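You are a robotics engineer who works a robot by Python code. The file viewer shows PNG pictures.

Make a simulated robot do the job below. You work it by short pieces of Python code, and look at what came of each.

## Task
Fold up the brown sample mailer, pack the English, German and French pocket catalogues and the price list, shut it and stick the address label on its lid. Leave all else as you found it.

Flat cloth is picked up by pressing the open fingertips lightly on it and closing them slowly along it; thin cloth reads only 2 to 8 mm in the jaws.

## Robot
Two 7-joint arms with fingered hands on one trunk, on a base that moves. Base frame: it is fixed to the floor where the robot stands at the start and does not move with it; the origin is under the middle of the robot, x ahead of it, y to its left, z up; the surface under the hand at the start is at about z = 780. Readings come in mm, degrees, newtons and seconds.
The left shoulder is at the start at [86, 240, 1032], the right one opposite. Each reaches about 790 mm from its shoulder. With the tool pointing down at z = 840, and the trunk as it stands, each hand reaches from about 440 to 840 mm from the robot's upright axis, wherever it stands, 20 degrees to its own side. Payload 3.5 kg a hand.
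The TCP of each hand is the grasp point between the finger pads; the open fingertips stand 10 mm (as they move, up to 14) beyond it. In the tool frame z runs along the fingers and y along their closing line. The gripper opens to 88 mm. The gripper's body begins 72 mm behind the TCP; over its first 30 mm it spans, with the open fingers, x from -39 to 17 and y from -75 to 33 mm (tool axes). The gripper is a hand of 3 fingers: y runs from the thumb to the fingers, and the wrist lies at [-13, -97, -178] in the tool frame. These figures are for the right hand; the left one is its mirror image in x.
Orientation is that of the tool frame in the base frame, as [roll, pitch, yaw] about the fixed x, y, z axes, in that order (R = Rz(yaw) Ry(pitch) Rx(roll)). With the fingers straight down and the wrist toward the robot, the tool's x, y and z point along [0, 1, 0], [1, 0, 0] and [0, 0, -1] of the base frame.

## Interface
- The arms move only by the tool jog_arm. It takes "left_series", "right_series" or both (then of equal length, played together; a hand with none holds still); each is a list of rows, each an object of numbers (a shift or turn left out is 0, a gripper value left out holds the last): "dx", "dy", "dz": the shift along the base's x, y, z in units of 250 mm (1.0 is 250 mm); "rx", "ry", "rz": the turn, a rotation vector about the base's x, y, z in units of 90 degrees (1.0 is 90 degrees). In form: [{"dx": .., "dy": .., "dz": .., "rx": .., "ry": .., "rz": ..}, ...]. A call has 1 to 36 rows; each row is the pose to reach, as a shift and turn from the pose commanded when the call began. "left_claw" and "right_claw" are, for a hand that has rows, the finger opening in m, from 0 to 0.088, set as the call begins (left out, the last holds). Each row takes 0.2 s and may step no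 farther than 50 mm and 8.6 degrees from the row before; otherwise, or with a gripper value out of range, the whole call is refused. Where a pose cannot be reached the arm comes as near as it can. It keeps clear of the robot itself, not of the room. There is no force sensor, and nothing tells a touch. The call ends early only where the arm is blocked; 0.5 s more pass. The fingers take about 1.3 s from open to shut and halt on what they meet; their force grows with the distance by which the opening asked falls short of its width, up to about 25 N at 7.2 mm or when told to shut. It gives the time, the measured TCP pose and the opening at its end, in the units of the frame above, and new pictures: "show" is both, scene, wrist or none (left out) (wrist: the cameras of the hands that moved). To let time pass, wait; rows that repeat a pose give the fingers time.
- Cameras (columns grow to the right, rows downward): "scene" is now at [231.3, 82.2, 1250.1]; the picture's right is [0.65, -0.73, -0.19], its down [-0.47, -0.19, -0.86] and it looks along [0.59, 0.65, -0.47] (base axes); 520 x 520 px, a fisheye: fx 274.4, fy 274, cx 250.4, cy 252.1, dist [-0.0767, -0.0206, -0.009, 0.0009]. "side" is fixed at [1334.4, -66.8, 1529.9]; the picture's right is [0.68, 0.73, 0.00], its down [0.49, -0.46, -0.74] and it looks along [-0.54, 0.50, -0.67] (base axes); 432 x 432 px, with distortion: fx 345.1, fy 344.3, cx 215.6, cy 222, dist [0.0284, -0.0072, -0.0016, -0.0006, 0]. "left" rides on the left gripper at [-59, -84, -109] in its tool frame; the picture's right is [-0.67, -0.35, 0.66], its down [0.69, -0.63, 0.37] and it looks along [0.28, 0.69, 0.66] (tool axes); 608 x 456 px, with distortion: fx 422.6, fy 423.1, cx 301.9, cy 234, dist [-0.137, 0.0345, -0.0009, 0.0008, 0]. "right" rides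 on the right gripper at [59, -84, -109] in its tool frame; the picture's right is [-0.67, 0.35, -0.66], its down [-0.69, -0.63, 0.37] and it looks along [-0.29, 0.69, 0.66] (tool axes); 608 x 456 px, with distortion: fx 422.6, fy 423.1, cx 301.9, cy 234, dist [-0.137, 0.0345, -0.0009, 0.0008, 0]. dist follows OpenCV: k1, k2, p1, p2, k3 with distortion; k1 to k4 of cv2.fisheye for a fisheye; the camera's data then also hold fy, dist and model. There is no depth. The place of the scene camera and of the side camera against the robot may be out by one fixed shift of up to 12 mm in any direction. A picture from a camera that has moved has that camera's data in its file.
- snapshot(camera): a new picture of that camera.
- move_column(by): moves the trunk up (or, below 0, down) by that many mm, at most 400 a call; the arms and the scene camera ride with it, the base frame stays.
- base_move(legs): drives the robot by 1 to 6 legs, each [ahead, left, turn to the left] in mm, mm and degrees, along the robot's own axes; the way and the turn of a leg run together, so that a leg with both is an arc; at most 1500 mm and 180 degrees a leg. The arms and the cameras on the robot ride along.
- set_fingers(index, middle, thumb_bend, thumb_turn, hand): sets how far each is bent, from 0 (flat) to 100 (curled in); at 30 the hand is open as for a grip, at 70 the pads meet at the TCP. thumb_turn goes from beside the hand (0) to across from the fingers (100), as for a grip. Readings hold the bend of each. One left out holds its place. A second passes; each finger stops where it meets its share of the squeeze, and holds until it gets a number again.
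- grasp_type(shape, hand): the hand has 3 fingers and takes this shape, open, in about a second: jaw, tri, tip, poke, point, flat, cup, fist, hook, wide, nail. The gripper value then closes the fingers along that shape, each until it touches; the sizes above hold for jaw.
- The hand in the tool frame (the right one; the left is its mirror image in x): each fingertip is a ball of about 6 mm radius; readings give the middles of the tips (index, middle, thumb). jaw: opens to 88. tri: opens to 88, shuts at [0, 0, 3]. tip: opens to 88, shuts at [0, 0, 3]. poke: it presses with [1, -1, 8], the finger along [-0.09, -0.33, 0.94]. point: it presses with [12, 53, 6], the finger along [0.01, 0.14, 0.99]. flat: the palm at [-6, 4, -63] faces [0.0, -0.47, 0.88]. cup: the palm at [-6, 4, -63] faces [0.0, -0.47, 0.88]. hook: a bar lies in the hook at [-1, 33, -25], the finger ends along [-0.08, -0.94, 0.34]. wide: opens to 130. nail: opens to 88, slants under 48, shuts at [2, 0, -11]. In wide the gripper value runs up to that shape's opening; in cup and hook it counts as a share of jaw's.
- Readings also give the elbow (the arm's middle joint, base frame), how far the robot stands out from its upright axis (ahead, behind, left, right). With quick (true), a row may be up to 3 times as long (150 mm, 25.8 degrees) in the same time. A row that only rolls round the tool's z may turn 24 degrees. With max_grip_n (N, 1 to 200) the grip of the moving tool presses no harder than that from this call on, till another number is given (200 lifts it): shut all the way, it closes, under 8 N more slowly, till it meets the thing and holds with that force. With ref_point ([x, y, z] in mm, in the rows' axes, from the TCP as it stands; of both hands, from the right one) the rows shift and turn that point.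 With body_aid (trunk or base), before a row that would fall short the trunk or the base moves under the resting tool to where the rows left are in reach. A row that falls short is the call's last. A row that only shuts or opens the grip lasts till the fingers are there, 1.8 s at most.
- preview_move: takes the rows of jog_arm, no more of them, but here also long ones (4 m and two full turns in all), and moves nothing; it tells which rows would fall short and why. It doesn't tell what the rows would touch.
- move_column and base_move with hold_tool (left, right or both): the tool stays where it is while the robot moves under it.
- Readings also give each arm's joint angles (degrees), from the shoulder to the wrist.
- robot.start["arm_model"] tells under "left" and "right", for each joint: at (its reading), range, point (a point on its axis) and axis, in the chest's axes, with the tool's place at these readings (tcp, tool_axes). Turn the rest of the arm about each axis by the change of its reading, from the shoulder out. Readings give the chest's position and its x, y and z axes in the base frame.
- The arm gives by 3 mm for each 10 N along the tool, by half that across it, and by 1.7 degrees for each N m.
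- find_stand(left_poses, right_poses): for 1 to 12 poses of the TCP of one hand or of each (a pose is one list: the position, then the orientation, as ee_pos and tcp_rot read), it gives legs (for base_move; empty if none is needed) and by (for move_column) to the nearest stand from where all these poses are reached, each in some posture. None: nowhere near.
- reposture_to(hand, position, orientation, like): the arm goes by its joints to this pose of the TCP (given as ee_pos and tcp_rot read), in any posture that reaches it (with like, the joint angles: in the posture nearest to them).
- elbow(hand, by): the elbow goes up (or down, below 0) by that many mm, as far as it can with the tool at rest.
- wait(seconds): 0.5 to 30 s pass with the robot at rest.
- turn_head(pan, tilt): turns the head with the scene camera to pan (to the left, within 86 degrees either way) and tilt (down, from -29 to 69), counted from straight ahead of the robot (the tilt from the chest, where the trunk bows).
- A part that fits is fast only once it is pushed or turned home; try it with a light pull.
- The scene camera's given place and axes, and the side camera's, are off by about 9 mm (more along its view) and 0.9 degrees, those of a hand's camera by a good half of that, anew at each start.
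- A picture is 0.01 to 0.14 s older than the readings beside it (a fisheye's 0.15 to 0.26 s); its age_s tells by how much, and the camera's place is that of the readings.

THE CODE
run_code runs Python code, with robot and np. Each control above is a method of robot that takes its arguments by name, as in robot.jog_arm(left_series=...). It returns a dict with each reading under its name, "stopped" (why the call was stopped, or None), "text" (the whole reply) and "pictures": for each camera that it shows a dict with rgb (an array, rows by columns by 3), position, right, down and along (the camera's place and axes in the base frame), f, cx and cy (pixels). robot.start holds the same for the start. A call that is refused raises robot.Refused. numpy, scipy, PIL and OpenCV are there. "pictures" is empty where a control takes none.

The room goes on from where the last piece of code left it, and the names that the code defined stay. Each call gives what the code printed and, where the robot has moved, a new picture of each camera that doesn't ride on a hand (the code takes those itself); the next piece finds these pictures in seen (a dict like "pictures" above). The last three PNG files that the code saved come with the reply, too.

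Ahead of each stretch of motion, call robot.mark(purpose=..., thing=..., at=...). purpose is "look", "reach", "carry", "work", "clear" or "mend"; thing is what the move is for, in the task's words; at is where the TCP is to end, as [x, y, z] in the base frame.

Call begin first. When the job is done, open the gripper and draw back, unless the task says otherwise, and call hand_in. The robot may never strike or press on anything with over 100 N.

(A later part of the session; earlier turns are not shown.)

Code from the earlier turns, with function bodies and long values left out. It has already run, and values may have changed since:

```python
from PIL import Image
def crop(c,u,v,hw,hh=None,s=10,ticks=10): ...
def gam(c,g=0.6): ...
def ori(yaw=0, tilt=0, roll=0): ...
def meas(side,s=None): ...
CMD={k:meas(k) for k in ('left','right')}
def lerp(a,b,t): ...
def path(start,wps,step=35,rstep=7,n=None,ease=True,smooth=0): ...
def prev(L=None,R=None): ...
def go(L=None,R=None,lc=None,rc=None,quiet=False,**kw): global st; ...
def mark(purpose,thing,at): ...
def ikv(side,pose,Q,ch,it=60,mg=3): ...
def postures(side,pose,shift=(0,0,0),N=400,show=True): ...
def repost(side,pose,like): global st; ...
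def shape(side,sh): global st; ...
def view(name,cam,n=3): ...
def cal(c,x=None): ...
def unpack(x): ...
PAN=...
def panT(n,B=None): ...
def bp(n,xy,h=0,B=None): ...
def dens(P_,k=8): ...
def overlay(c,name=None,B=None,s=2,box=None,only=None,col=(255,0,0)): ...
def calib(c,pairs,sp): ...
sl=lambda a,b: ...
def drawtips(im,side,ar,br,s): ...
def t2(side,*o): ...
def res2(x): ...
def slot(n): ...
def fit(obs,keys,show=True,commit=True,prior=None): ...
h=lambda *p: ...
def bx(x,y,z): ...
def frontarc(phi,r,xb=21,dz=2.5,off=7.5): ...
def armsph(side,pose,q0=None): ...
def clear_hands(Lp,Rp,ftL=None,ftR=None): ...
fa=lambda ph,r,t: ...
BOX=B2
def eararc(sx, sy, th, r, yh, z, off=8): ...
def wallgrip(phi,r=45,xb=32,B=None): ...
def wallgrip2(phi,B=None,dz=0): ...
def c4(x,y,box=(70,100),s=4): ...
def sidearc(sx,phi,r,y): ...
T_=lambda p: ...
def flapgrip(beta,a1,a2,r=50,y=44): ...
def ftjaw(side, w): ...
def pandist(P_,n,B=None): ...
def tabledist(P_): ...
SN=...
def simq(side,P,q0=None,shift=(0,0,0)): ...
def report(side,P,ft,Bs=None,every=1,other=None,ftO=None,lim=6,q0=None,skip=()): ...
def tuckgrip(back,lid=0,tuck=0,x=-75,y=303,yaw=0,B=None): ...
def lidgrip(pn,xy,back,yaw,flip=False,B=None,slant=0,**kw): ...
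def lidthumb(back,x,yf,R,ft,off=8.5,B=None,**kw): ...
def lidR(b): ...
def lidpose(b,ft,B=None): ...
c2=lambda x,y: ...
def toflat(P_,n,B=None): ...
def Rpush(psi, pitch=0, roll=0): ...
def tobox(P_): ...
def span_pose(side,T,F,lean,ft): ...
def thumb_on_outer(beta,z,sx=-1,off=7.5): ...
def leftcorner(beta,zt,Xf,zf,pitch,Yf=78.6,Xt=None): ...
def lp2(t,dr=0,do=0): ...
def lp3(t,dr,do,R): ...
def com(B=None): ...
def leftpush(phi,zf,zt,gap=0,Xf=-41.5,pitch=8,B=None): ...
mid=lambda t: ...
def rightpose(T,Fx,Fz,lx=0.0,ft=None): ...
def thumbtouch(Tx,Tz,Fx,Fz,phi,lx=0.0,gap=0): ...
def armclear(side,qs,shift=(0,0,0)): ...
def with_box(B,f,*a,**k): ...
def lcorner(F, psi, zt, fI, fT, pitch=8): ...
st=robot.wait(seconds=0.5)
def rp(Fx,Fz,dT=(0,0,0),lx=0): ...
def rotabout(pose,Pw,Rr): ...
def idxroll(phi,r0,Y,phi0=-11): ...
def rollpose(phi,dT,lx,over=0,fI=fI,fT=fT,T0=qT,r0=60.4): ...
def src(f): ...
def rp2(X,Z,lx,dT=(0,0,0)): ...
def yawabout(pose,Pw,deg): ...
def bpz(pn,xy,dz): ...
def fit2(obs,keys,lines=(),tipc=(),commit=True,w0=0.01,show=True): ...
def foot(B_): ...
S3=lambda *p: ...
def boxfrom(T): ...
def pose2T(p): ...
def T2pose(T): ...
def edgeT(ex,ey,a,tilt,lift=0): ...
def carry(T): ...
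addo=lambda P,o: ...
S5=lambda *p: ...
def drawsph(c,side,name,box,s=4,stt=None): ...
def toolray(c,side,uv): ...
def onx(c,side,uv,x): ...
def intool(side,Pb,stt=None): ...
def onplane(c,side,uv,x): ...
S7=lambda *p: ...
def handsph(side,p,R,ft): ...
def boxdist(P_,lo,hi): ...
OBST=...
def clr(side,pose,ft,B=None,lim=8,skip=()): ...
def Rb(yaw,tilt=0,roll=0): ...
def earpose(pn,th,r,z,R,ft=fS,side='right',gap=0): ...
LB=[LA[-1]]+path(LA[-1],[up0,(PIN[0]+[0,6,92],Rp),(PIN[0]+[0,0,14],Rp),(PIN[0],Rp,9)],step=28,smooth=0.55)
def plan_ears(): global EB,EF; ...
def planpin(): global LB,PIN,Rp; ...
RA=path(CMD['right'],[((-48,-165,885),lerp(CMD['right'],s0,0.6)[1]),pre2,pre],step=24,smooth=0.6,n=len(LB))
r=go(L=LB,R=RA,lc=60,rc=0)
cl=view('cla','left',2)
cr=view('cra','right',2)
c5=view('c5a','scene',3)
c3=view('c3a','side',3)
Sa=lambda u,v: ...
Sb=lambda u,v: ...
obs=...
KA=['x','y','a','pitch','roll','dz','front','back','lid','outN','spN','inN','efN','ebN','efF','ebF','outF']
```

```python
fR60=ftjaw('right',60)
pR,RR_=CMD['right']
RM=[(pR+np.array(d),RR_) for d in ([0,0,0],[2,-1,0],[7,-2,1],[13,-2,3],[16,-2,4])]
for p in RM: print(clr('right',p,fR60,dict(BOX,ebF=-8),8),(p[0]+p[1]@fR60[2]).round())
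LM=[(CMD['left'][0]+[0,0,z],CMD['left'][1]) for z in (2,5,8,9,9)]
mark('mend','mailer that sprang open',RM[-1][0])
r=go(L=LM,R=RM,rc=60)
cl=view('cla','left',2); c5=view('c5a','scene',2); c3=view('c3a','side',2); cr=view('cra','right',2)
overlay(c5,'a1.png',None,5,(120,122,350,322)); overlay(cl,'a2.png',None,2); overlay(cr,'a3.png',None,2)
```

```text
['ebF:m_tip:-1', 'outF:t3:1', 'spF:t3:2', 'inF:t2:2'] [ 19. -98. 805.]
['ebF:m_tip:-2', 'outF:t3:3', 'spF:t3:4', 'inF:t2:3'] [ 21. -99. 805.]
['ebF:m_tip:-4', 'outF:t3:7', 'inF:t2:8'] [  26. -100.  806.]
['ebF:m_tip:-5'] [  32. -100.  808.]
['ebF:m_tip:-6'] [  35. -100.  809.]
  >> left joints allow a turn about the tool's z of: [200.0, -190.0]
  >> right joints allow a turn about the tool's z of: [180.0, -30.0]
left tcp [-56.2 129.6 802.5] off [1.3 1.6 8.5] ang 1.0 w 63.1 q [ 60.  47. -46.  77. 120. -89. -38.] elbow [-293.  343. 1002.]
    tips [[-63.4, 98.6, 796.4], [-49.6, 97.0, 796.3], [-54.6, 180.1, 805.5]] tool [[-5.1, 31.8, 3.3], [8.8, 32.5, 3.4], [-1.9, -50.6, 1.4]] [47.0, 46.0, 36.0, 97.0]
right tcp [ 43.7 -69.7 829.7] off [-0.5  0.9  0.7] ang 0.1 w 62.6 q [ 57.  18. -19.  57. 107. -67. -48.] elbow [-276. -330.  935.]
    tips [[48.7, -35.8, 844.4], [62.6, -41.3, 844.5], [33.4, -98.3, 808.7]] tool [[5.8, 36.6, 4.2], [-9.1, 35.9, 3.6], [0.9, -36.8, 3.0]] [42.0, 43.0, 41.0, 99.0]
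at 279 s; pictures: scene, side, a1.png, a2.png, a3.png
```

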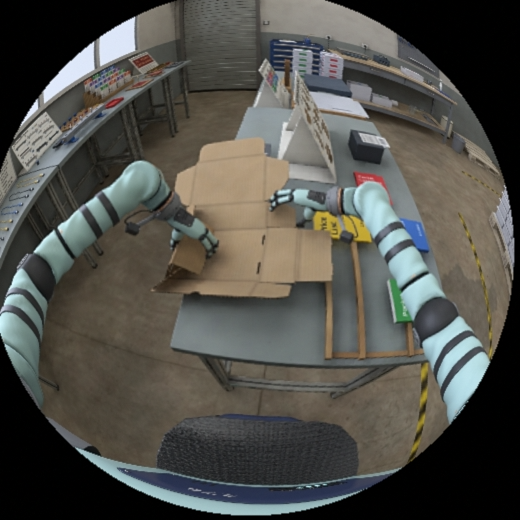

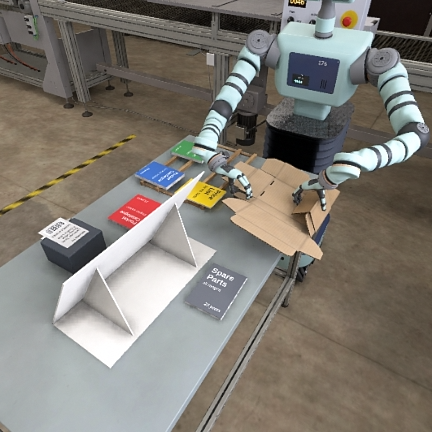

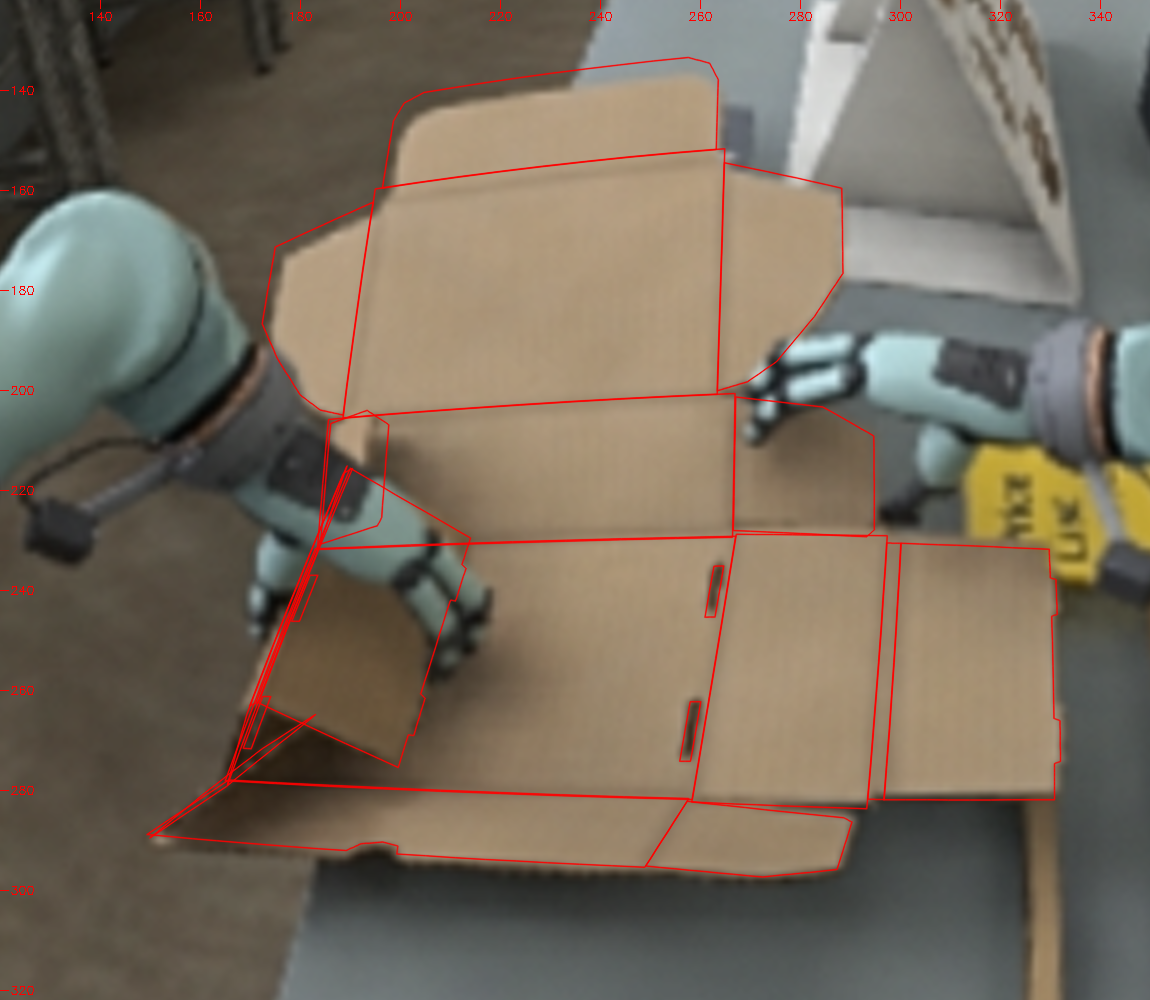

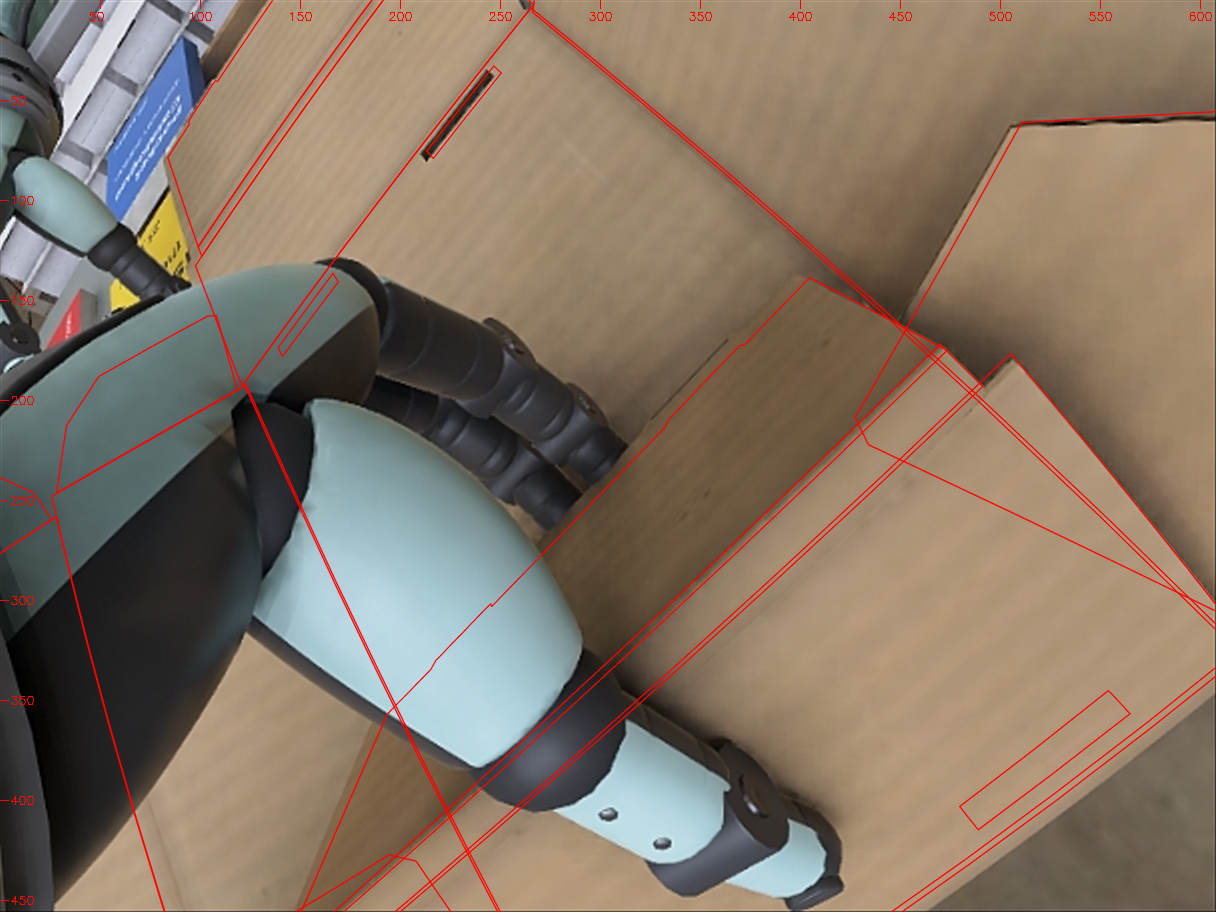

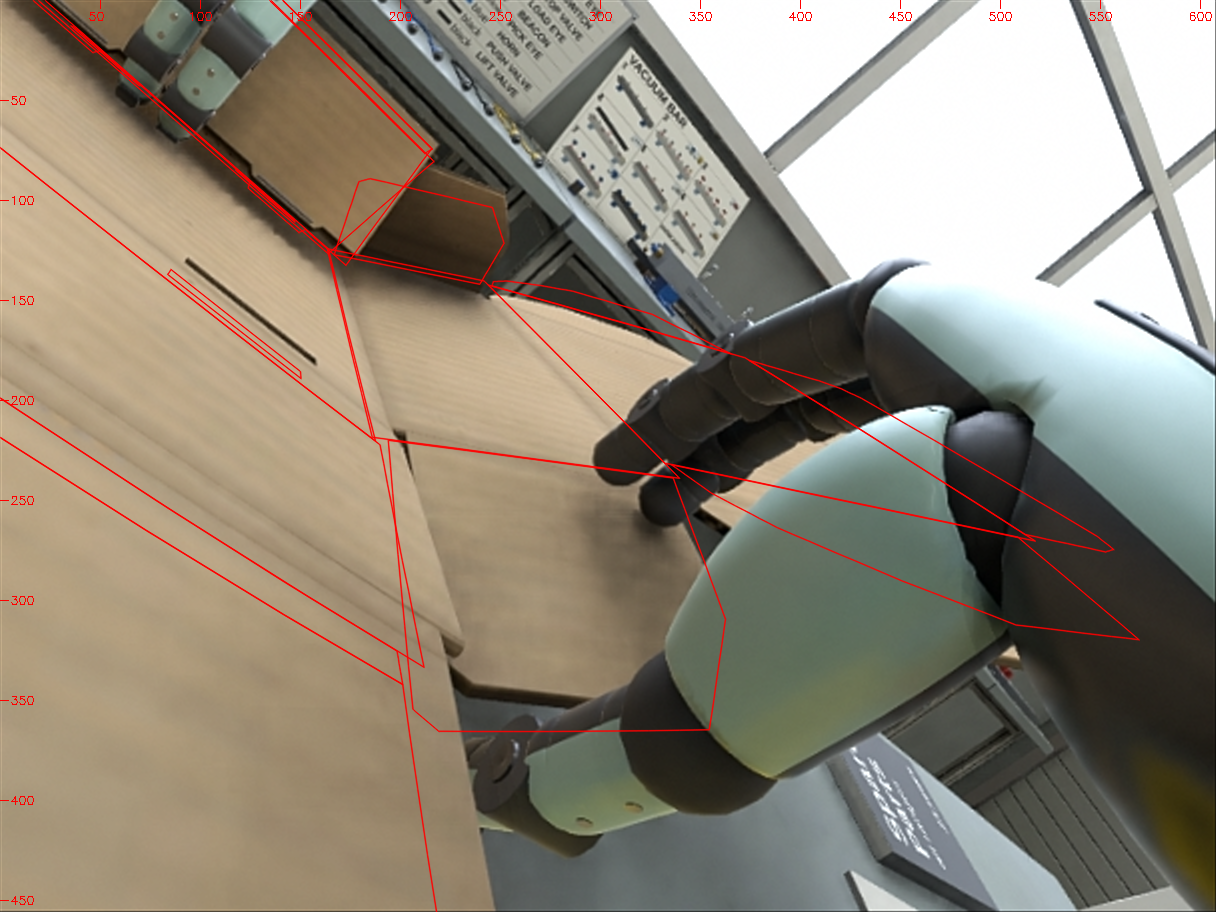

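```python
obs=[(c5,('base',(104.3,53),0),Sa(718,567)),(c5,('base',(104.3,23),0),Sa(712,614)),(c5,('base',(104.3,-23),0),Sa(694,703)),(c5,('base',(104.3,-53),0),Sa(688,757)),
(c5,('inF',(254.2,66),0),Sa(1050,550)),(c5,('inF',(254.2,-66),0),Sa(1056,797)),(c5,('front',(108.2,-140.5),0),Sa(645,870)),(c5,('front',(-108.2,-140.5),0),Sa(152,842)),
(c5,('efF',(174.7,-124),0),Sa(840,869)),(c5,('lid',(99.5,280.8),0),Sa(727,162)),(c5,('lid',(-99.5,280.8),0),Sa(378,205)),(c5,('lid',(99.5,141.3),0),Sa(718,398)),
(c5,('dF',(160,252),0),Sa(838,192)),(c5,('dN',(-160,252),0),Sa(285,258)),
(cl,('base',(104.3,-53),0),h(490,73)),(cl,('base',(104.3,-23),0),h(425,159)),(cl,('inN',(-254.2,-66),-2),h(802,278)),(cl,('spN',(-186.2,-68),-2),h(942,347)),(cl,('outN',(-179.7,-72.5),-1),h(1014,358)),(cl,('efN',(-174.7,-124),-2),h(1018,128)),
(cr,('base',(104.3,23),0),h(187,260)),(cr,('base',(104.3,53),0),h(316,361)),(cr,('outF',(179.7,72.5),0),h(463,643)),(cr,('ebF',(174.7,78),0),h(468,686)),(cr,('base',(109.7,71.3),0),h(394,432)),(cr,('inN',(-254.2,66),-2),h(357,253))]
fit2(obs,[k for k in KA if k not in ('ebN','roll')])
def inbase(B=None): return panT('base',B)
def scoop(pn,B,xy,R,ft,side='right',k=2,gap=0,offs=np.arange(40,4,-0.5),skipf=True):
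    """pose that puts tip k on the outer face of panel pn at flat point xy (backing off along the normal till no thumb sphere cuts the panel)"""
    T=panT(pn,B); base=bp(pn,xy,-1,B); n=-T[:3,2]; idx=[i for i,s_ in enumerate(SN) if s_[0]=='t' and s_!='thenar'] if k==2 else [i for i,s_ in enumerate(SN) if s_[0] in 'im']
    tip=ft[2] if k==2 else (ft[0]+ft[1])/2
    for off in offs:
        p=base+n*off-R@tip; c,rr=handsph(side,p,R,ft)
        if (pandist(c[idx],pn,B)-rr[idx]).min()<=gap: break
    return (p,R)
fR60=np.array(st['right_fingertips']); fR88=ftjaw('right',88); ftL=np.array(st['left_fingertips']); mL=meas('left')
for yaw,tilt,roll in [(76,45,0),(65,50,0),(65,50,15),(65,50,-15),(80,50,0),(55,55,0)]:
    for f_,nm in ((fR60,60),(fR88,88)):
        B=dict(BOX,ebF=-5,back=30); p=scoop('ebF',B,(108.2+54,71.3+32),ori(yaw,tilt,roll),f_)
        q=simq('right',[p])[0]; print(yaw,tilt,roll,nm,p[0].round(),clr('right',p,f_,B,10),q[0].round(),round(q[1]))
```

```text
{'x': -50.1, 'y': 83.8, 'a': -93.2, 'pitch': -11.1, 'dz': 13.2, 'front': 36.8, 'back': 26.5, 'lid': -5.0, 'outN': 124.5, 'spN': 17.2, 'inN': 86.3, 'efN': 143.8, 'efF': -7.6, 'ebF': -10.7, 'outF': -0.6} resid [[-0.5, -1.7], [-1.0, -0.9], [-0.2, -1.8], [-1.0, -0.7], [-0.8, -3.1], [-0.5, -2.4], [-0.4, -2.0], [-1.7, -2.2], [-1.0, -0.1], [-0.1, -0.2], [1.1, -0.9], [-0.6, -1.5], [0.5, 1.0], [-0.4, -0.6], [-1.5, -2.1], [-2.8, -2.0], [0.3, -0.5], [0.3, 0.1], [0.1, -0.3], [0.6, -0.1], [0.5, 2.1], [0.7, 2.8], [-1.8, -0.5], [-0.5, -0.2], [-1.4, -0.1], [0.1, 0.9]] []
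76 45 0 60 [ 59. -58. 849.] ['ebF:t3:-0', 'inF:cam:4'] [ 63.  12.  -8.  35. 124. -76. -70.] 0
76 45 0 88 [ 61. -47. 855.] ['ebF:t3:-0', 'inF:cam:6'] [ 64.  12.  -8.  34. 124. -75. -70.] 0
65 50 0 60 [ 62. -62. 850.] ['ebF:t3:-0', 'inF:cam:-11'] [ 52.  11.  -6.  52. 117. -61. -69.] 0
65 50 0 88 [ 66. -52. 858.] ['ebF:t3:-0', 'inF:cam:-4'] [ 54.  10.  -6.  51. 116. -60. -69.] 0
65 50 15 60 [ 62. -61. 852.] ['ebF:t3:-0', 'inF:cam:7'] [ 73.  11.  -2.  11. 135. -85. -74.] 1
65 50 15 88 [ 65. -52. 860.] ['ebF:t3:-0', 'inF:cam:8'] [ 74.  11.  -2.  11. 134. -84. -74.] 2
65 50 -15 60 [ 66. -62. 842.] ['ebF:t2:-0', 'inF:cam:-21', 'dF:m_tip:3'] [ 45.   8.  -7.  65. 103. -43. -76.] 0
65 50 -15 88 [ 75. -54. 842.] ['ebF:t1:-4', 'inF:cam:-22', 'dF:m_tip:10'] [ 47.   7.  -6.  60. 104. -43. -78.] 0
80 50 0 60 [ 56. -60. 852.] ['ebF:t3:-0', 'inF:cam:5'] [ 73.  11.  -2.  12. 134. -88. -81.] 0
80 50 0 88 [ 58. -50. 859.] ['ebF:t3:-0', 'inF:cam:2'] [ 73.  11.  -3.  14. 133. -86. -80.] 0
55 55 0 60 [ 64. -66. 852.] ['ebF:t3:-0', 'inF:cam:-21'] [ 45.   8.  -4.  61. 112. -48. -73.] 0
55 55 0 88 [ 69. -58. 860.] ['ebF:t3:-0', 'inF:cam:-11'] [ 47.   7.  -4.  61. 111. -47. -72.] 0
at 279 s; pictures: none, as the robot has not moved
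```

```python
def minclr(side,pose,ft,B,ex=(),other=None,ftO=None):
    """least clearance and its name, leaving out (panel, sphere-prefix) pairs in ex"""
    c,r_=handsph(side,pose[0],pose[1],ft); best=(99,'')
    for n in list(PAN)+['table']+list(OBST):
        d=(tabledist(c) if n=='table' else boxdist(c,*OBST[n]) if n in OBST else pandist(c,n,B))-r_
        for pn,pre in ex:
            if pn==n: d=np.where([any(s_.startswith(q) for q in pre) for s_ in SN],99,d)
        i=d.argmin()
        if d[i]<best[0]: best=(round(float(d[i]),1),n+':'+SN[i])
    if other is not None:
        d=(clear_hands([pose],[other],ft,ftO) if side=='left' else clear_hands([other],[pose],ftO,ft))[0]
        if d<best[0]: best=(d,'hand')
    return best
TH=('t_','t1','t2','t3')
for yaw in (70,80):
  for tilt in (22,28,34):
    for roll in (0,10):
        B=dict(BOX,ebF=-6,back=29); p=scoop('ebF',B,(108.2+55,71.3+28),ori(yaw,tilt,roll),fR88)
        q=simq('right',[p])[0]; print(yaw,tilt,roll,p[0].round(),(p[0]+p[1]@fR88[2]).round(),minclr('right',p,fR88,B,[('ebF',TH)]),q[0].round(),round(q[1]))
```

```text
70 22 0 [ 74. -40. 819.] [ 59. -84. 800.] (-7.5, 'lid:i4') [ 70.  12. -21.  34. 102. -64. -51.] 0
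70 22 10 [ 74. -40. 819.] [ 59. -84. 800.] (-7.5, 'lid:i4') [ 82.   8. -17.   6. 114. -74. -61.] 16
70 28 0 [ 74. -42. 824.] [ 59. -84. 800.] (-7.4, 'lid:m4') [ 67.  12. -18.  37. 106. -64. -56.] 0
70 28 10 [ 74. -43. 824.] [ 59. -84. 800.] (-7.1, 'lid:m4') [ 80.   9. -14.   7. 119. -75. -66.] 13
70 34 0 [ 73. -45. 828.] [ 59. -84. 800.] (-6.0, 'lid:m_tip') [ 64.  12. -14.  38. 110. -64. -62.] 0
70 34 10 [ 73. -45. 828.] [ 59. -84. 800.] (-6.0, 'lid:m_tip') [ 78.   9. -10.   8. 123. -77. -70.] 12
80 22 0 [ 67. -38. 819.] [ 59. -84. 800.] (-7.5, 'lid:m4') [ 82.   8. -17.   7. 113. -75. -71.] 4
80 22 10 [ 67. -38. 819.] [ 59. -84. 800.] (-6.2, 'lid:m4') [ 83.   7. -17.   5. 117. -84. -63.] 32
80 28 0 [ 66. -40. 824.] [ 59. -84. 800.] (-5.9, 'lid:m_tip') [ 80.   9. -14.   9. 117. -76. -73.] 3
80 28 10 [ 66. -41. 824.] [ 59. -84. 800.] (-5.0, 'lid:m_tip') [ 82.   8. -14.   5. 122. -85. -66.] 32
80 34 0 [ 66. -43. 828.] [ 59. -84. 800.] (-0.6, 'lid:m_tip') [ 79.   9. -10.   7. 122. -79. -78.] 4
80 34 10 [ 66. -43. 828.] [ 59. -84. 800.] (-1.5, 'lid:m_tip') [ 80.   9. -11.   5. 126. -88. -70.] 32
at 279 s; pictures: none, as the robot has not moved
```

```python
TI=[i for i,s_ in enumerate(SN) if s_ in ('t1','t2','t3','t_tip')]
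def scoop2(pn,B,xy0,xy1,R,ft,d=7.6,side='right'):
    """thumb tip d under the outer face, as deep from xy0 toward xy1 as the thumb's shaft allows"""
    T=panT(pn,B); n=-T[:3,2]; out=None
    for t in np.linspace(0,1,41):
        xy=np.array(xy0)*(1-t)+np.array(xy1)*t; p=bp(pn,xy,-1,B)+n*d-R@ft[2]; c,rr=handsph(side,p,R,ft)
        if (pandist(c[TI],pn,B)-rr[TI]).min()<-0.3 and out is not None: break
        out=(p,R)
    return out
def show(side,P,ft,Bs,ex=(),other=None,ftO=None,q0=None):
    qs=simq(side,P,q0)
    for i,p in enumerate(P):
        B=Bs[min(i,len(Bs)-1)] if isinstance(Bs,list) else Bs; f=ft[min(i,len(ft)-1)] if isinstance(ft,list) else ft
        O=other[min(i,len(other)-1)] if isinstance(other,list) else other
        print(i,p[0].round(),minclr(side,p,f,B,ex,O,ftO),qs[i][0].round(),'err %.0f'%qs[i][1])
    return qs[-1][0]
thsB=[-8,5,20,36,53,70,87,103,117,127]
BsB=[dict(BOX,ebF=t,back=np.interp(t,[-8,20],[28,33])) for t in thsB]
for f_ in (fR60,fR88):
    PB=[scoop2('ebF',B,(108.2+75,71.3+26),(108.2+52,71.3+26),ori(np.interp(t,[0,60,127],[74,76,76]),np.interp(t,[0,60,127],[35,30,12]),0),f_,d=np.interp(t,[0,40],[9,7.6])) for t,B in zip(thsB,BsB)]
    show('right',PB,f_,BsB,[('ebF',TH)],mL,ftL)
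    print([toflat(p[0]+p[1]@f_[2],'ebF').round().tolist() for p in PB[:1]])
```

```text
0 [ 52. -62. 848.] (11.7, 'ebF:m_tip') [ 60.  16. -15.  49. 113. -70. -55.] err 0
1 [ 45. -60. 861.] (18.5, 'outF:t_tip') [ 59.  17. -17.  55. 112. -69. -50.] err 0
2 [ 36. -52. 874.] (21.4, 'outF:t_tip') [ 58.  19. -19.  60. 110. -69. -45.] err 0
3 [ 28. -41. 884.] (30.6, 'outF:t_tip') [ 59.  19. -21.  63. 107. -68. -40.] err 0
4 [ 23. -25. 888.] (31.8, 'ebF:thenar') [ 60.  18. -22.  64. 105. -68. -37.] err 0
5 [ 19. -10. 892.] (33.5, 'ebF:thenar') [ 63.  18. -25.  64. 102. -68. -33.] err 0
6 [ 18.   6. 891.] (35.4, 'ebF:thenar') [ 66.  17. -29.  62.  99. -68. -28.] err 0
7 [ 18.  22. 886.] (37.6, 'ebF:thenar') [ 70.  15. -31.  58.  97. -69. -25.] err 0
8 [ 21.  35. 879.] (39.7, 'ebF:thenar') [ 73.  12. -33.  53.  96. -70. -24.] err 0
9 [ 23.  43. 873.] (38.6, 'back:t_tip') [ 76.  10. -34.  48.  95. -70. -24.] err 0
[[172.0, 98.0, -6.0]]
0 [ 54. -53. 854.] (20.8, 'outF:t3') [ 61.  15. -15.  48. 112. -69. -55.] err 0
1 [ 47. -49. 867.] (18.5, 'outF:t_tip') [ 60.  17. -17.  54. 111. -68. -50.] err 0
2 [ 38. -42. 880.] (21.7, 'outF:t_tip') [ 60.  18. -19.  59. 109. -68. -44.] err 0
3 [ 29. -30. 890.] (31.6, 'outF:t_tip') [ 60.  18. -21.  63. 107. -67. -39.] err 0
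4 [ 24. -15. 896.] (33.6, 'ebF:thenar') [ 62.  18. -23.  64. 105. -67. -36.] err 0
5 [ 22.   2. 896.] (30.8, 'ebF:thenar') [ 64.  16. -26.  62. 102. -67. -32.] err 0
6 [ 20.  19. 894.] (32.3, 'ebF:thenar') [ 68.  15. -29.  60.  99. -68. -28.] err 0
7 [ 21.  35. 888.] (34.3, 'ebF:thenar') [ 71.  13. -31.  56.  96. -68. -26.] err 0
8 [ 23.  48. 881.] (36.4, 'ebF:thenar') [ 75.  10. -33.  49.  95. -69. -25.] err 0
9 [ 26.  56. 874.] (38.0, 'ebF:thenar') [ 78.   8. -34.  43.  95. -69. -26.] err 0
[[174.0, 98.0, -6.0]]
at 279 s; pictures: none, as the robot has not moved
```

```python
thsB=[-10,3,18,35,53,71,89,107,124,139,151,159,162]
BsB=[dict(BOX,ebF=t,back=np.interp(t,[-8,20,90,160],[28,35,35,29])) for t in thsB]
PB=[scoop2('ebF',B,(108.2+75,71.3+27),(108.2+52,71.3+27),ori(np.interp(t,[0,60,160],[74,76,72]),np.interp(t,[0,60,127,160],[35,30,16,14]),0),fR60,d=np.interp(t,[0,40],[10,7.6])) for t,B in zip(thsB,BsB)]
PB=[(p[0]+[0,np.interp(t,[-10,20,50],[5,5,0]),0],p[1]) for t,p in zip(thsB,PB)]
first=(CMD['right'][0]*0.5+PB[0][0]*0.5+[0,2,-2],lerp(CMD['right'],PB[0],0.6)[1])
PB=[first]+PB; BsB=[dict(BOX)]+BsB
show('right',PB,fR60,BsB,[('ebF',TH)],mL,ftL)
prev(R=PB)
```

```text
0 [ 49. -62. 835.] (2.4, 'ebF:m_tip') [ 59.  16. -16.  50. 111. -68. -54.] err 0
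1 [ 54. -57. 845.] (8.9, 'dF:m_tip') [ 61.  15. -15.  47. 113. -69. -56.] err 0
2 [ 47. -55. 859.] (19.5, 'ebF:m_tip') [ 59.  17. -16.  53. 111. -69. -51.] err 0
3 [ 37. -49. 873.] (22.0, 'outF:t_tip') [ 59.  18. -18.  59. 109. -68. -45.] err 0
4 [ 28. -39. 884.] (31.0, 'outF:t_tip') [ 59.  19. -21.  63. 107. -68. -40.] err 0
5 [ 23. -25. 889.] (31.1, 'ebF:thenar') [ 60.  18. -22.  64. 105. -68. -37.] err 0
6 [ 18.  -9. 893.] (33.2, 'ebF:thenar') [ 62.  18. -25.  65. 102. -67. -32.] err 0
7 [ 17.   8. 892.] (35.9, 'ebF:thenar') [ 65.  17. -28.  64.  98. -67. -27.] err 0
8 [ 20.  25. 887.] (39.4, 'ebF:thenar') [ 68.  14. -31.  60.  95. -66. -24.] err 0
9 [ 25.  39. 878.] (39.9, 'back:t_tip') [ 72.  12. -33.  54.  93. -66. -23.] err 0
10 [ 31.  49. 869.] (32.4, 'back:t_tip') [ 74.   9. -33.  47.  92. -65. -26.] err 0
11 [ 37.  55. 860.] (24.4, 'back:t_tip') [ 76.   7. -33.  42.  92. -64. -29.] err 0
12 [ 41.  58. 853.] (18.2, 'back:t_tip') [ 78.   5. -32.  37.  93. -63. -31.] err 0
13 [ 42.  59. 851.] (15.8, 'back:t_tip') [ 78.   5. -32.  35.  93. -62. -33.] err 0
every row is in reach
right fingertips at the last pose, as now bent (base frame): [[902.0, 665.0, 856.0], [901.0, 651.0, 856.0], [831.0, 661.0, 839.0]]
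at 279 s; pictures: scene, side
```

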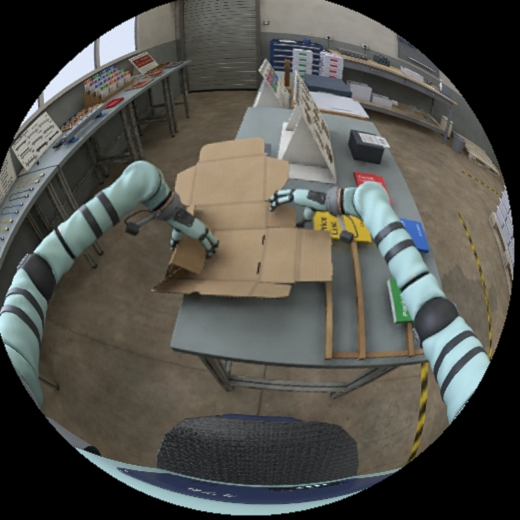

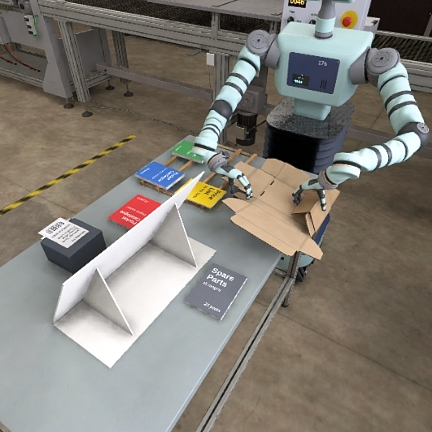

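```python
mark('work','back ear of the mailer',PB[6][0])
r=go(R=PB[:7])
c5=view('c5a','scene',1); cr=view('cra','right',1)
overlay(c5,'a1.png',BsB[6],5,(120,122,350,322)); overlay(cr,'a3.png',BsB[6],2)
```

```text
>> right joints allow a turn about the tool's z of: [140.0, -40.0]
left tcp [-56.1 129.7 802.7] off [1.4 1.7 8.7] ang 0.6 w 62.9 q [ 60.  47. -46.  77. 121. -89. -38.] elbow [-292.  345. 1002.]
    tips [[-63.4, 98.7, 796.9], [-49.6, 97.0, 796.8], [-54.5, 180.2, 805.3]] tool [[-5.1, 31.8, 3.3], [8.8, 32.5, 3.4], [-1.9, -50.6, 1.4]] [47.0, 47.0, 36.0, 97.0]
right tcp [ 19.  -10.9 892.4] off [ 0.7 -1.5 -0.2] ang 0.3 w 60.4 q [ 62.  18. -25.  67. 102. -68. -32.] elbow [-256. -320.  950.]
    tips [[21.9, 23.7, 905.8], [36.4, 18.9, 905.5], [11.6, -41.6, 872.4]] tool [[5.8, 36.6, 4.2], [-9.5, 35.5, 4.0], [-0.3, -37.2, 2.9]] [42.0, 43.0, 43.0, 99.0]
at 282 s; pictures: scene, side, a1.png, a3.png
```

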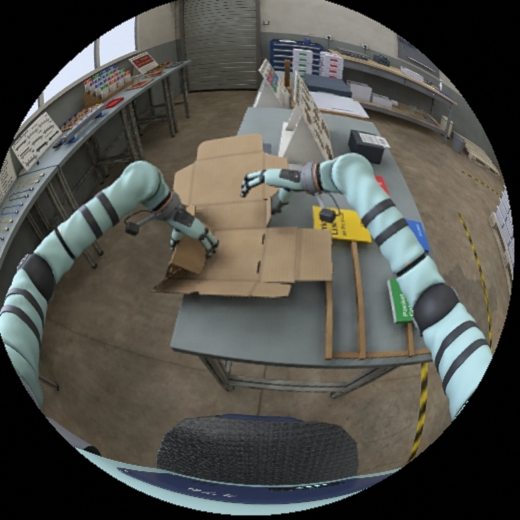

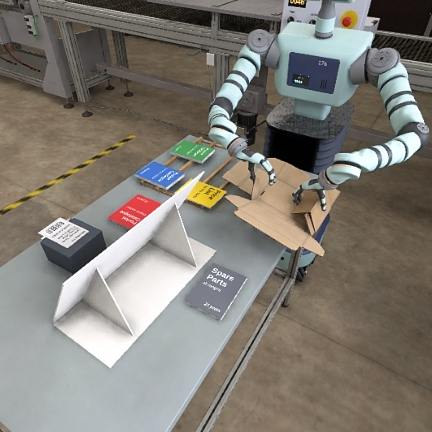

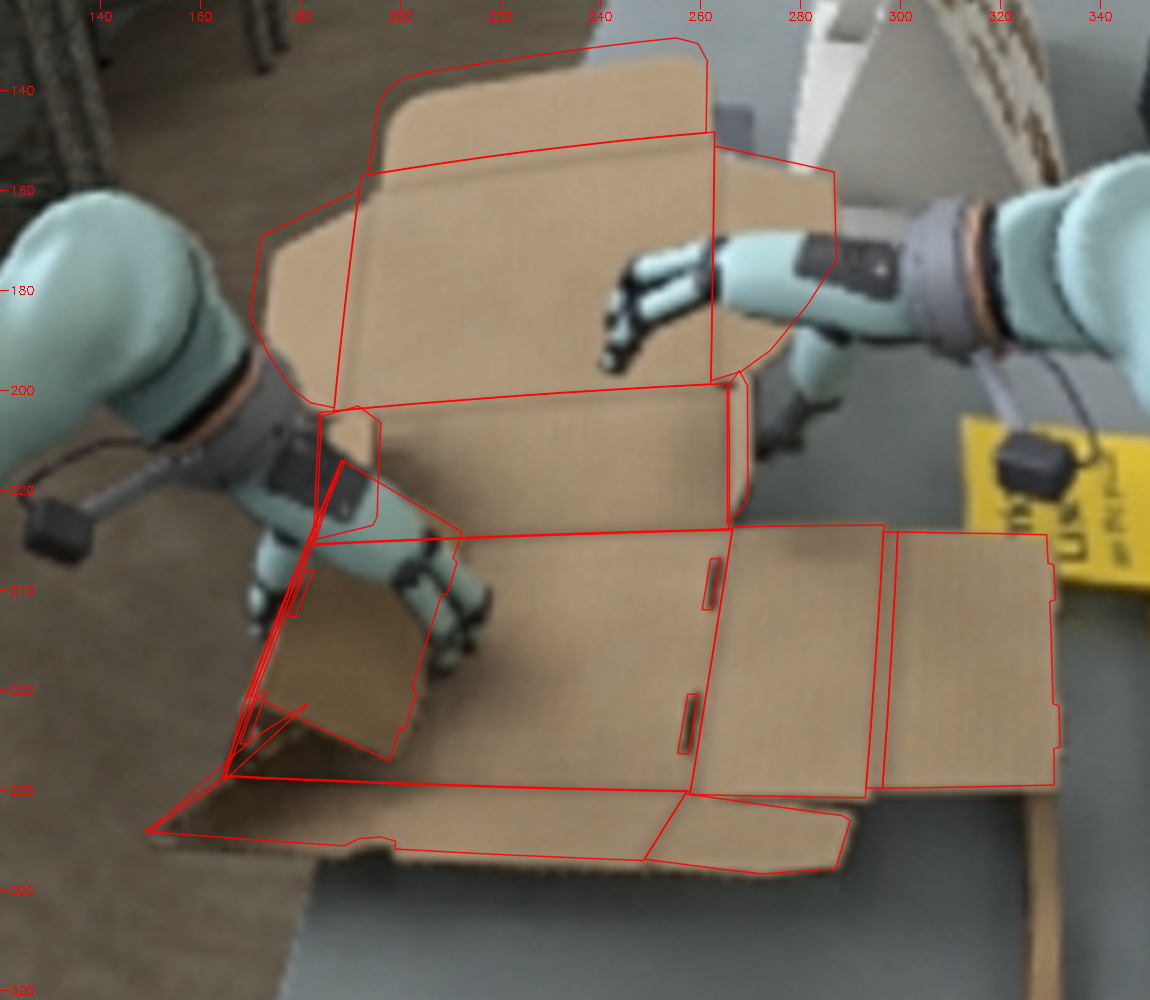

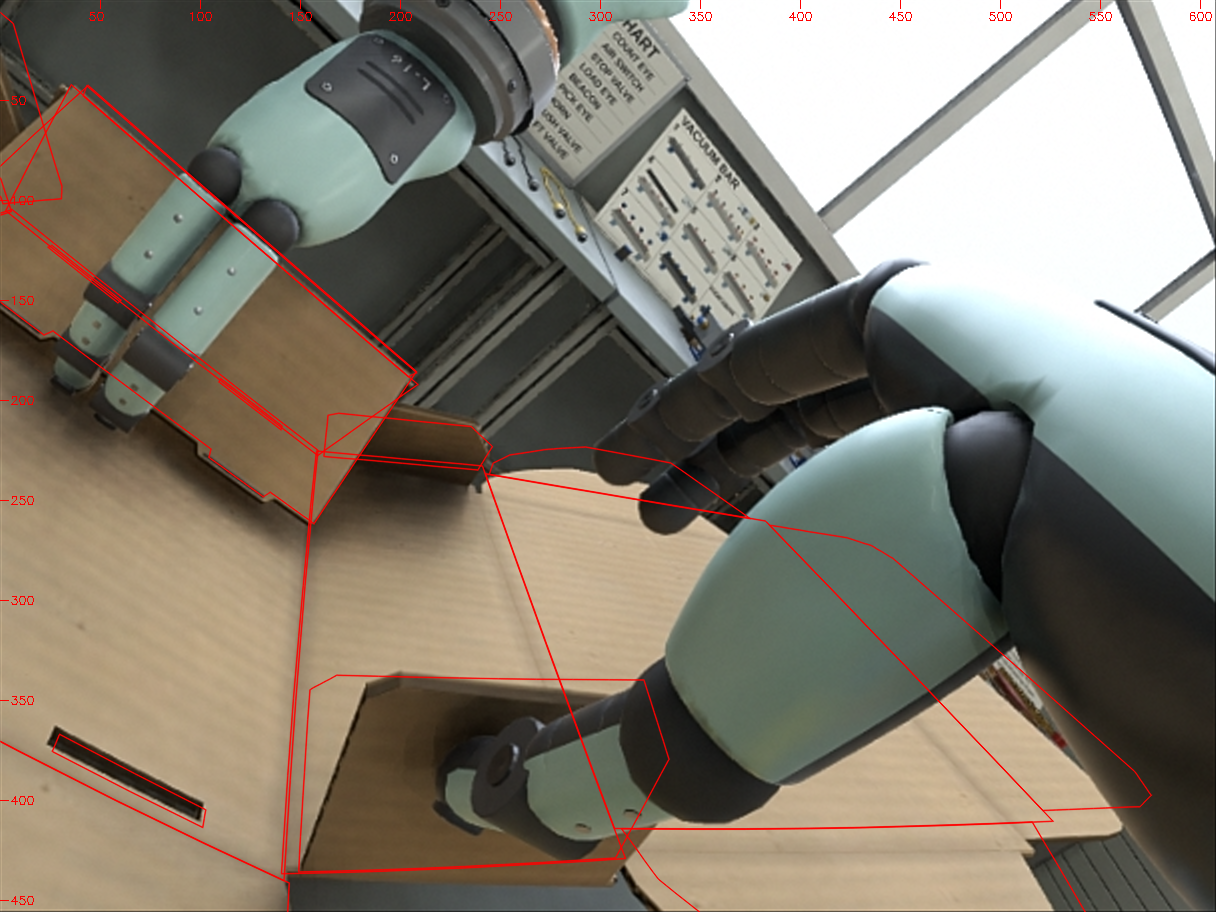

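```python
BOX.update(dz=12,x=-51)
thsB=[89,107,124,139,151,160,165]
BsB=[dict(BOX,ebF=t,back=np.interp(t,[90,160],[29,24])) for t in thsB]
PB=[scoop2('ebF',B,(108.2+75,71.3+24),(108.2+52,71.3+24),ori(np.interp(t,[0,60,160],[74,76,72]),np.interp(t,[0,60,127,160],[35,30,17,17]),0),fR60) for t,B in zip(thsB,BsB)]
thsF=[-8,4,19,36,54,72,90,108,125,140,152,160,165]
BsF=[dict(BOX,efF=t,ebF=92,back=30,front=np.interp(t,[-8,30,90,160],[37,40,39,34])) for t in thsF]
PF=[scoop2('efF',B,(108.2+75,-71.3-30),(108.2+52,-71.3-30),ori(np.interp(t,[0,160],[92,92]),np.interp(t,[0,60,127,160],[40,32,17,17]),0),fR60,d=np.interp(t,[0,40],[10,7.6])) for t,B in zip(thsF,BsF)]
PF=[(p[0]+[0,np.interp(t,[-10,20,50],[4,4,0]),0],p[1]) for t,p in zip(thsF,PF)]
preF=(PF[0][0]+[0,-22,-6],PF[0][1]); preF2=(PF[0][0]+[6,-34,30],PF[0][1])
TRr=path(PB[-1],[(PB[-1][0]+[-10,-6,34],PB[-1][1]),((-35,15,915),lerp(PB[-1],preF,0.35)[1]),((-110,-65,905),lerp(PB[-1],preF,0.85)[1]),preF2,preF],step=30,smooth=0.6)
q=show('right',PB,fR60,BsB,[('ebF',TH)],mL,ftL)
q=show('right',TRr,fR60,[dict(BOX,ebF=t,back=29) for t in (150,120,95)],[],mL,ftL,q)
q=show('right',PF,fR60,BsF,[('efF',TH)],mL,ftL,q)
```

```text
0 [ 19.   7. 890.] (38.0, 'ebF:thenar') [ 65.  16. -27.  63.  98. -67. -28.] err 0
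1 [ 22.  24. 885.] (41.3, 'ebF:m4') [ 68.  14. -30.  59.  95. -66. -26.] err 0
2 [ 27.  39. 876.] (39.9, 'back:t_tip') [ 71.  11. -32.  53.  93. -66. -25.] err 0
3 [ 32.  48. 867.] (32.4, 'back:t_tip') [ 73.   9. -32.  48.  92. -64. -27.] err 0
4 [ 37.  54. 858.] (24.4, 'back:t_tip') [ 74.   7. -31.  44.  92. -62. -31.] err 0
5 [ 40.  57. 851.] (17.4, 'back:t_tip') [ 75.   6. -31.  40.  92. -61. -33.] err 0
6 [ 42.  58. 847.] (13.3, 'back:t_tip') [ 76.   5. -30.  37.  93. -61. -35.] err 0
0 [ 38.  56. 861.] (-1.2, 'ebF:t_tip') [ 75.   7. -31.  43.  92. -62. -30.] err 0
1 [ 24.  48. 883.] (-6.1, 'ebF:t_tip') [ 72.  11. -32.  54.  92. -65. -22.] err 0
2 [  2.  35. 896.] (4.3, 'ebF:t_tip') [ 67.  15. -31.  65.  94. -68. -20.] err 0
3 [-22.  22. 908.] (19.0, 'ebF:t_tip') [ 63.  18. -30.  75.  96. -69. -18.] err 0
4 [-44.   5. 913.] (41.1, 'ebF:t_tip') [ 59.  21. -29.  82. 100. -70. -19.] err 0
5 [-64. -16. 911.] (63.0, 'outF:t_tip') [ 54.  24. -27.  87. 105. -71. -23.] err 0
6 [-84. -37. 908.] (54.9, 'outF:t_tip') [ 49.  26. -24.  91. 111. -73. -27.] err 0
7 [-104.  -58.  905.] (46.6, 'spF:t_tip') [ 44.  28. -22.  95. 116. -75. -31.] err 0
8 [-129.  -70.  897.] (35.6, 'inF:t_tip') [ 39.  29. -21.  99. 119. -76. -34.] err 0
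9 [-153.  -76.  885.] (25.4, 'efF:t_tip') [ 34.  29. -20. 102. 121. -76. -37.] err 0
10 [-164.  -71.  863.] (12.0, 'efF:t_tip') [ 31.  27. -21. 102. 120. -76. -40.] err 0
11 [-167.  -67.  849.] (10.6, 'efF:i_tip') [ 30.  26. -21. 101. 119. -76. -42.] err 0
0 [-167.  -45.  855.] (15.5, 'efF:i_tip') [ 32.  24. -23. 101. 116. -74. -40.] err 0
1 [-158.  -44.  865.] (23.3, 'outF:t_tip') [ 34.  24. -23. 100. 116. -74. -38.] err 0
2 [-148.  -38.  877.] (25.1, 'outF:t_tip') [ 38.  25. -24.  99. 115. -74. -35.] err 0
3 [-137.  -28.  886.] (29.4, 'efF:thenar') [ 42.  25. -25.  98. 113. -74. -32.] err 0
4 [-129.  -16.  891.] (29.7, 'efF:thenar') [ 45.  24. -27.  96. 111. -74. -29.] err 0
5 [-122.   -0.  894.] (32.2, 'efF:thenar') [ 49.  23. -29.  94. 108. -75. -25.] err 0
6 [-119.   17.  892.] (35.0, 'efF:thenar') [ 53.  21. -32.  92. 105. -75. -21.] err 0
7 [-119.   34.  887.] (38.3, 'efF:thenar') [ 57.  20. -36.  90. 101. -76. -17.] err 0
8 [-123.   49.  878.] (39.5, 'front:t_tip') [ 59.  18. -38.  88.  98. -76. -14.] err 0
9 [-128.   60.  869.] (31.7, 'front:t_tip') [ 59.  16. -40.  87.  96. -75. -14.] err 0
10 [-133.   66.  861.] (23.6, 'front:t_tip') [ 58.  15. -40.  87.  95. -74. -14.] err 0
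11 [-136.   69.  856.] (17.4, 'front:t_tip') [ 57.  15. -41.  87.  94. -74. -14.] err 0
12 [-139.   70.  852.] (13.3, 'front:t_tip') [ 57.  15. -41.  87.  93. -74. -15.] err 0
at 282 s; pictures: none, as the robot has not moved
```

```python
mark('work','back ear of the mailer',PB[-1][0])
r=go(R=PB+TRr)
c5=view('c5a','scene',2); cr=view('cra','right',1); c3=view('c3a','side',2)
BOX.update(ebF=92,back=29)
overlay(c5,'a1.png',None,5,(120,122,350,322)); overlay(cr,'a3.png',None,2); overlay(c3,'a2.png',None,6,(175,130,355,270))
```

```text
>> right joints allow a turn about the tool's z of: [120.0, -210.0]
left tcp [-56.1 129.5 802.6] off [1.4 1.5 8.6] ang 0.8 w 62.7 q [ 60.  47. -46.  77. 121. -89. -38.] elbow [-292.  343. 1001.]
    tips [[-63.3, 98.5, 796.7], [-49.5, 96.8, 796.6], [-54.5, 180.0, 805.3]] tool [[-5.1, 31.8, 3.3], [8.8, 32.5, 3.4], [-1.9, -50.6, 1.4]] [47.0, 47.0, 36.0, 97.0]
right tcp [-168.1  -66.3  848.9] off [-1.6  0.3  0.1] ang 0.2 w 62.4 q [ 30.  27. -21. 102. 119. -75. -42.] elbow [-387. -406.  859.]
    tips [[-175.0, -35.7, 869.1], [-159.6, -36.2, 868.6], [-167.8, -93.2, 822.5]] tool [[5.8, 36.6, 4.2], [-9.5, 35.5, 4.0], [0.5, -37.6, 3.1]] [42.0, 43.0, 41.0, 99.0]
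at 286 s; pictures: scene, side, a1.png, a3.png, a2.png
```

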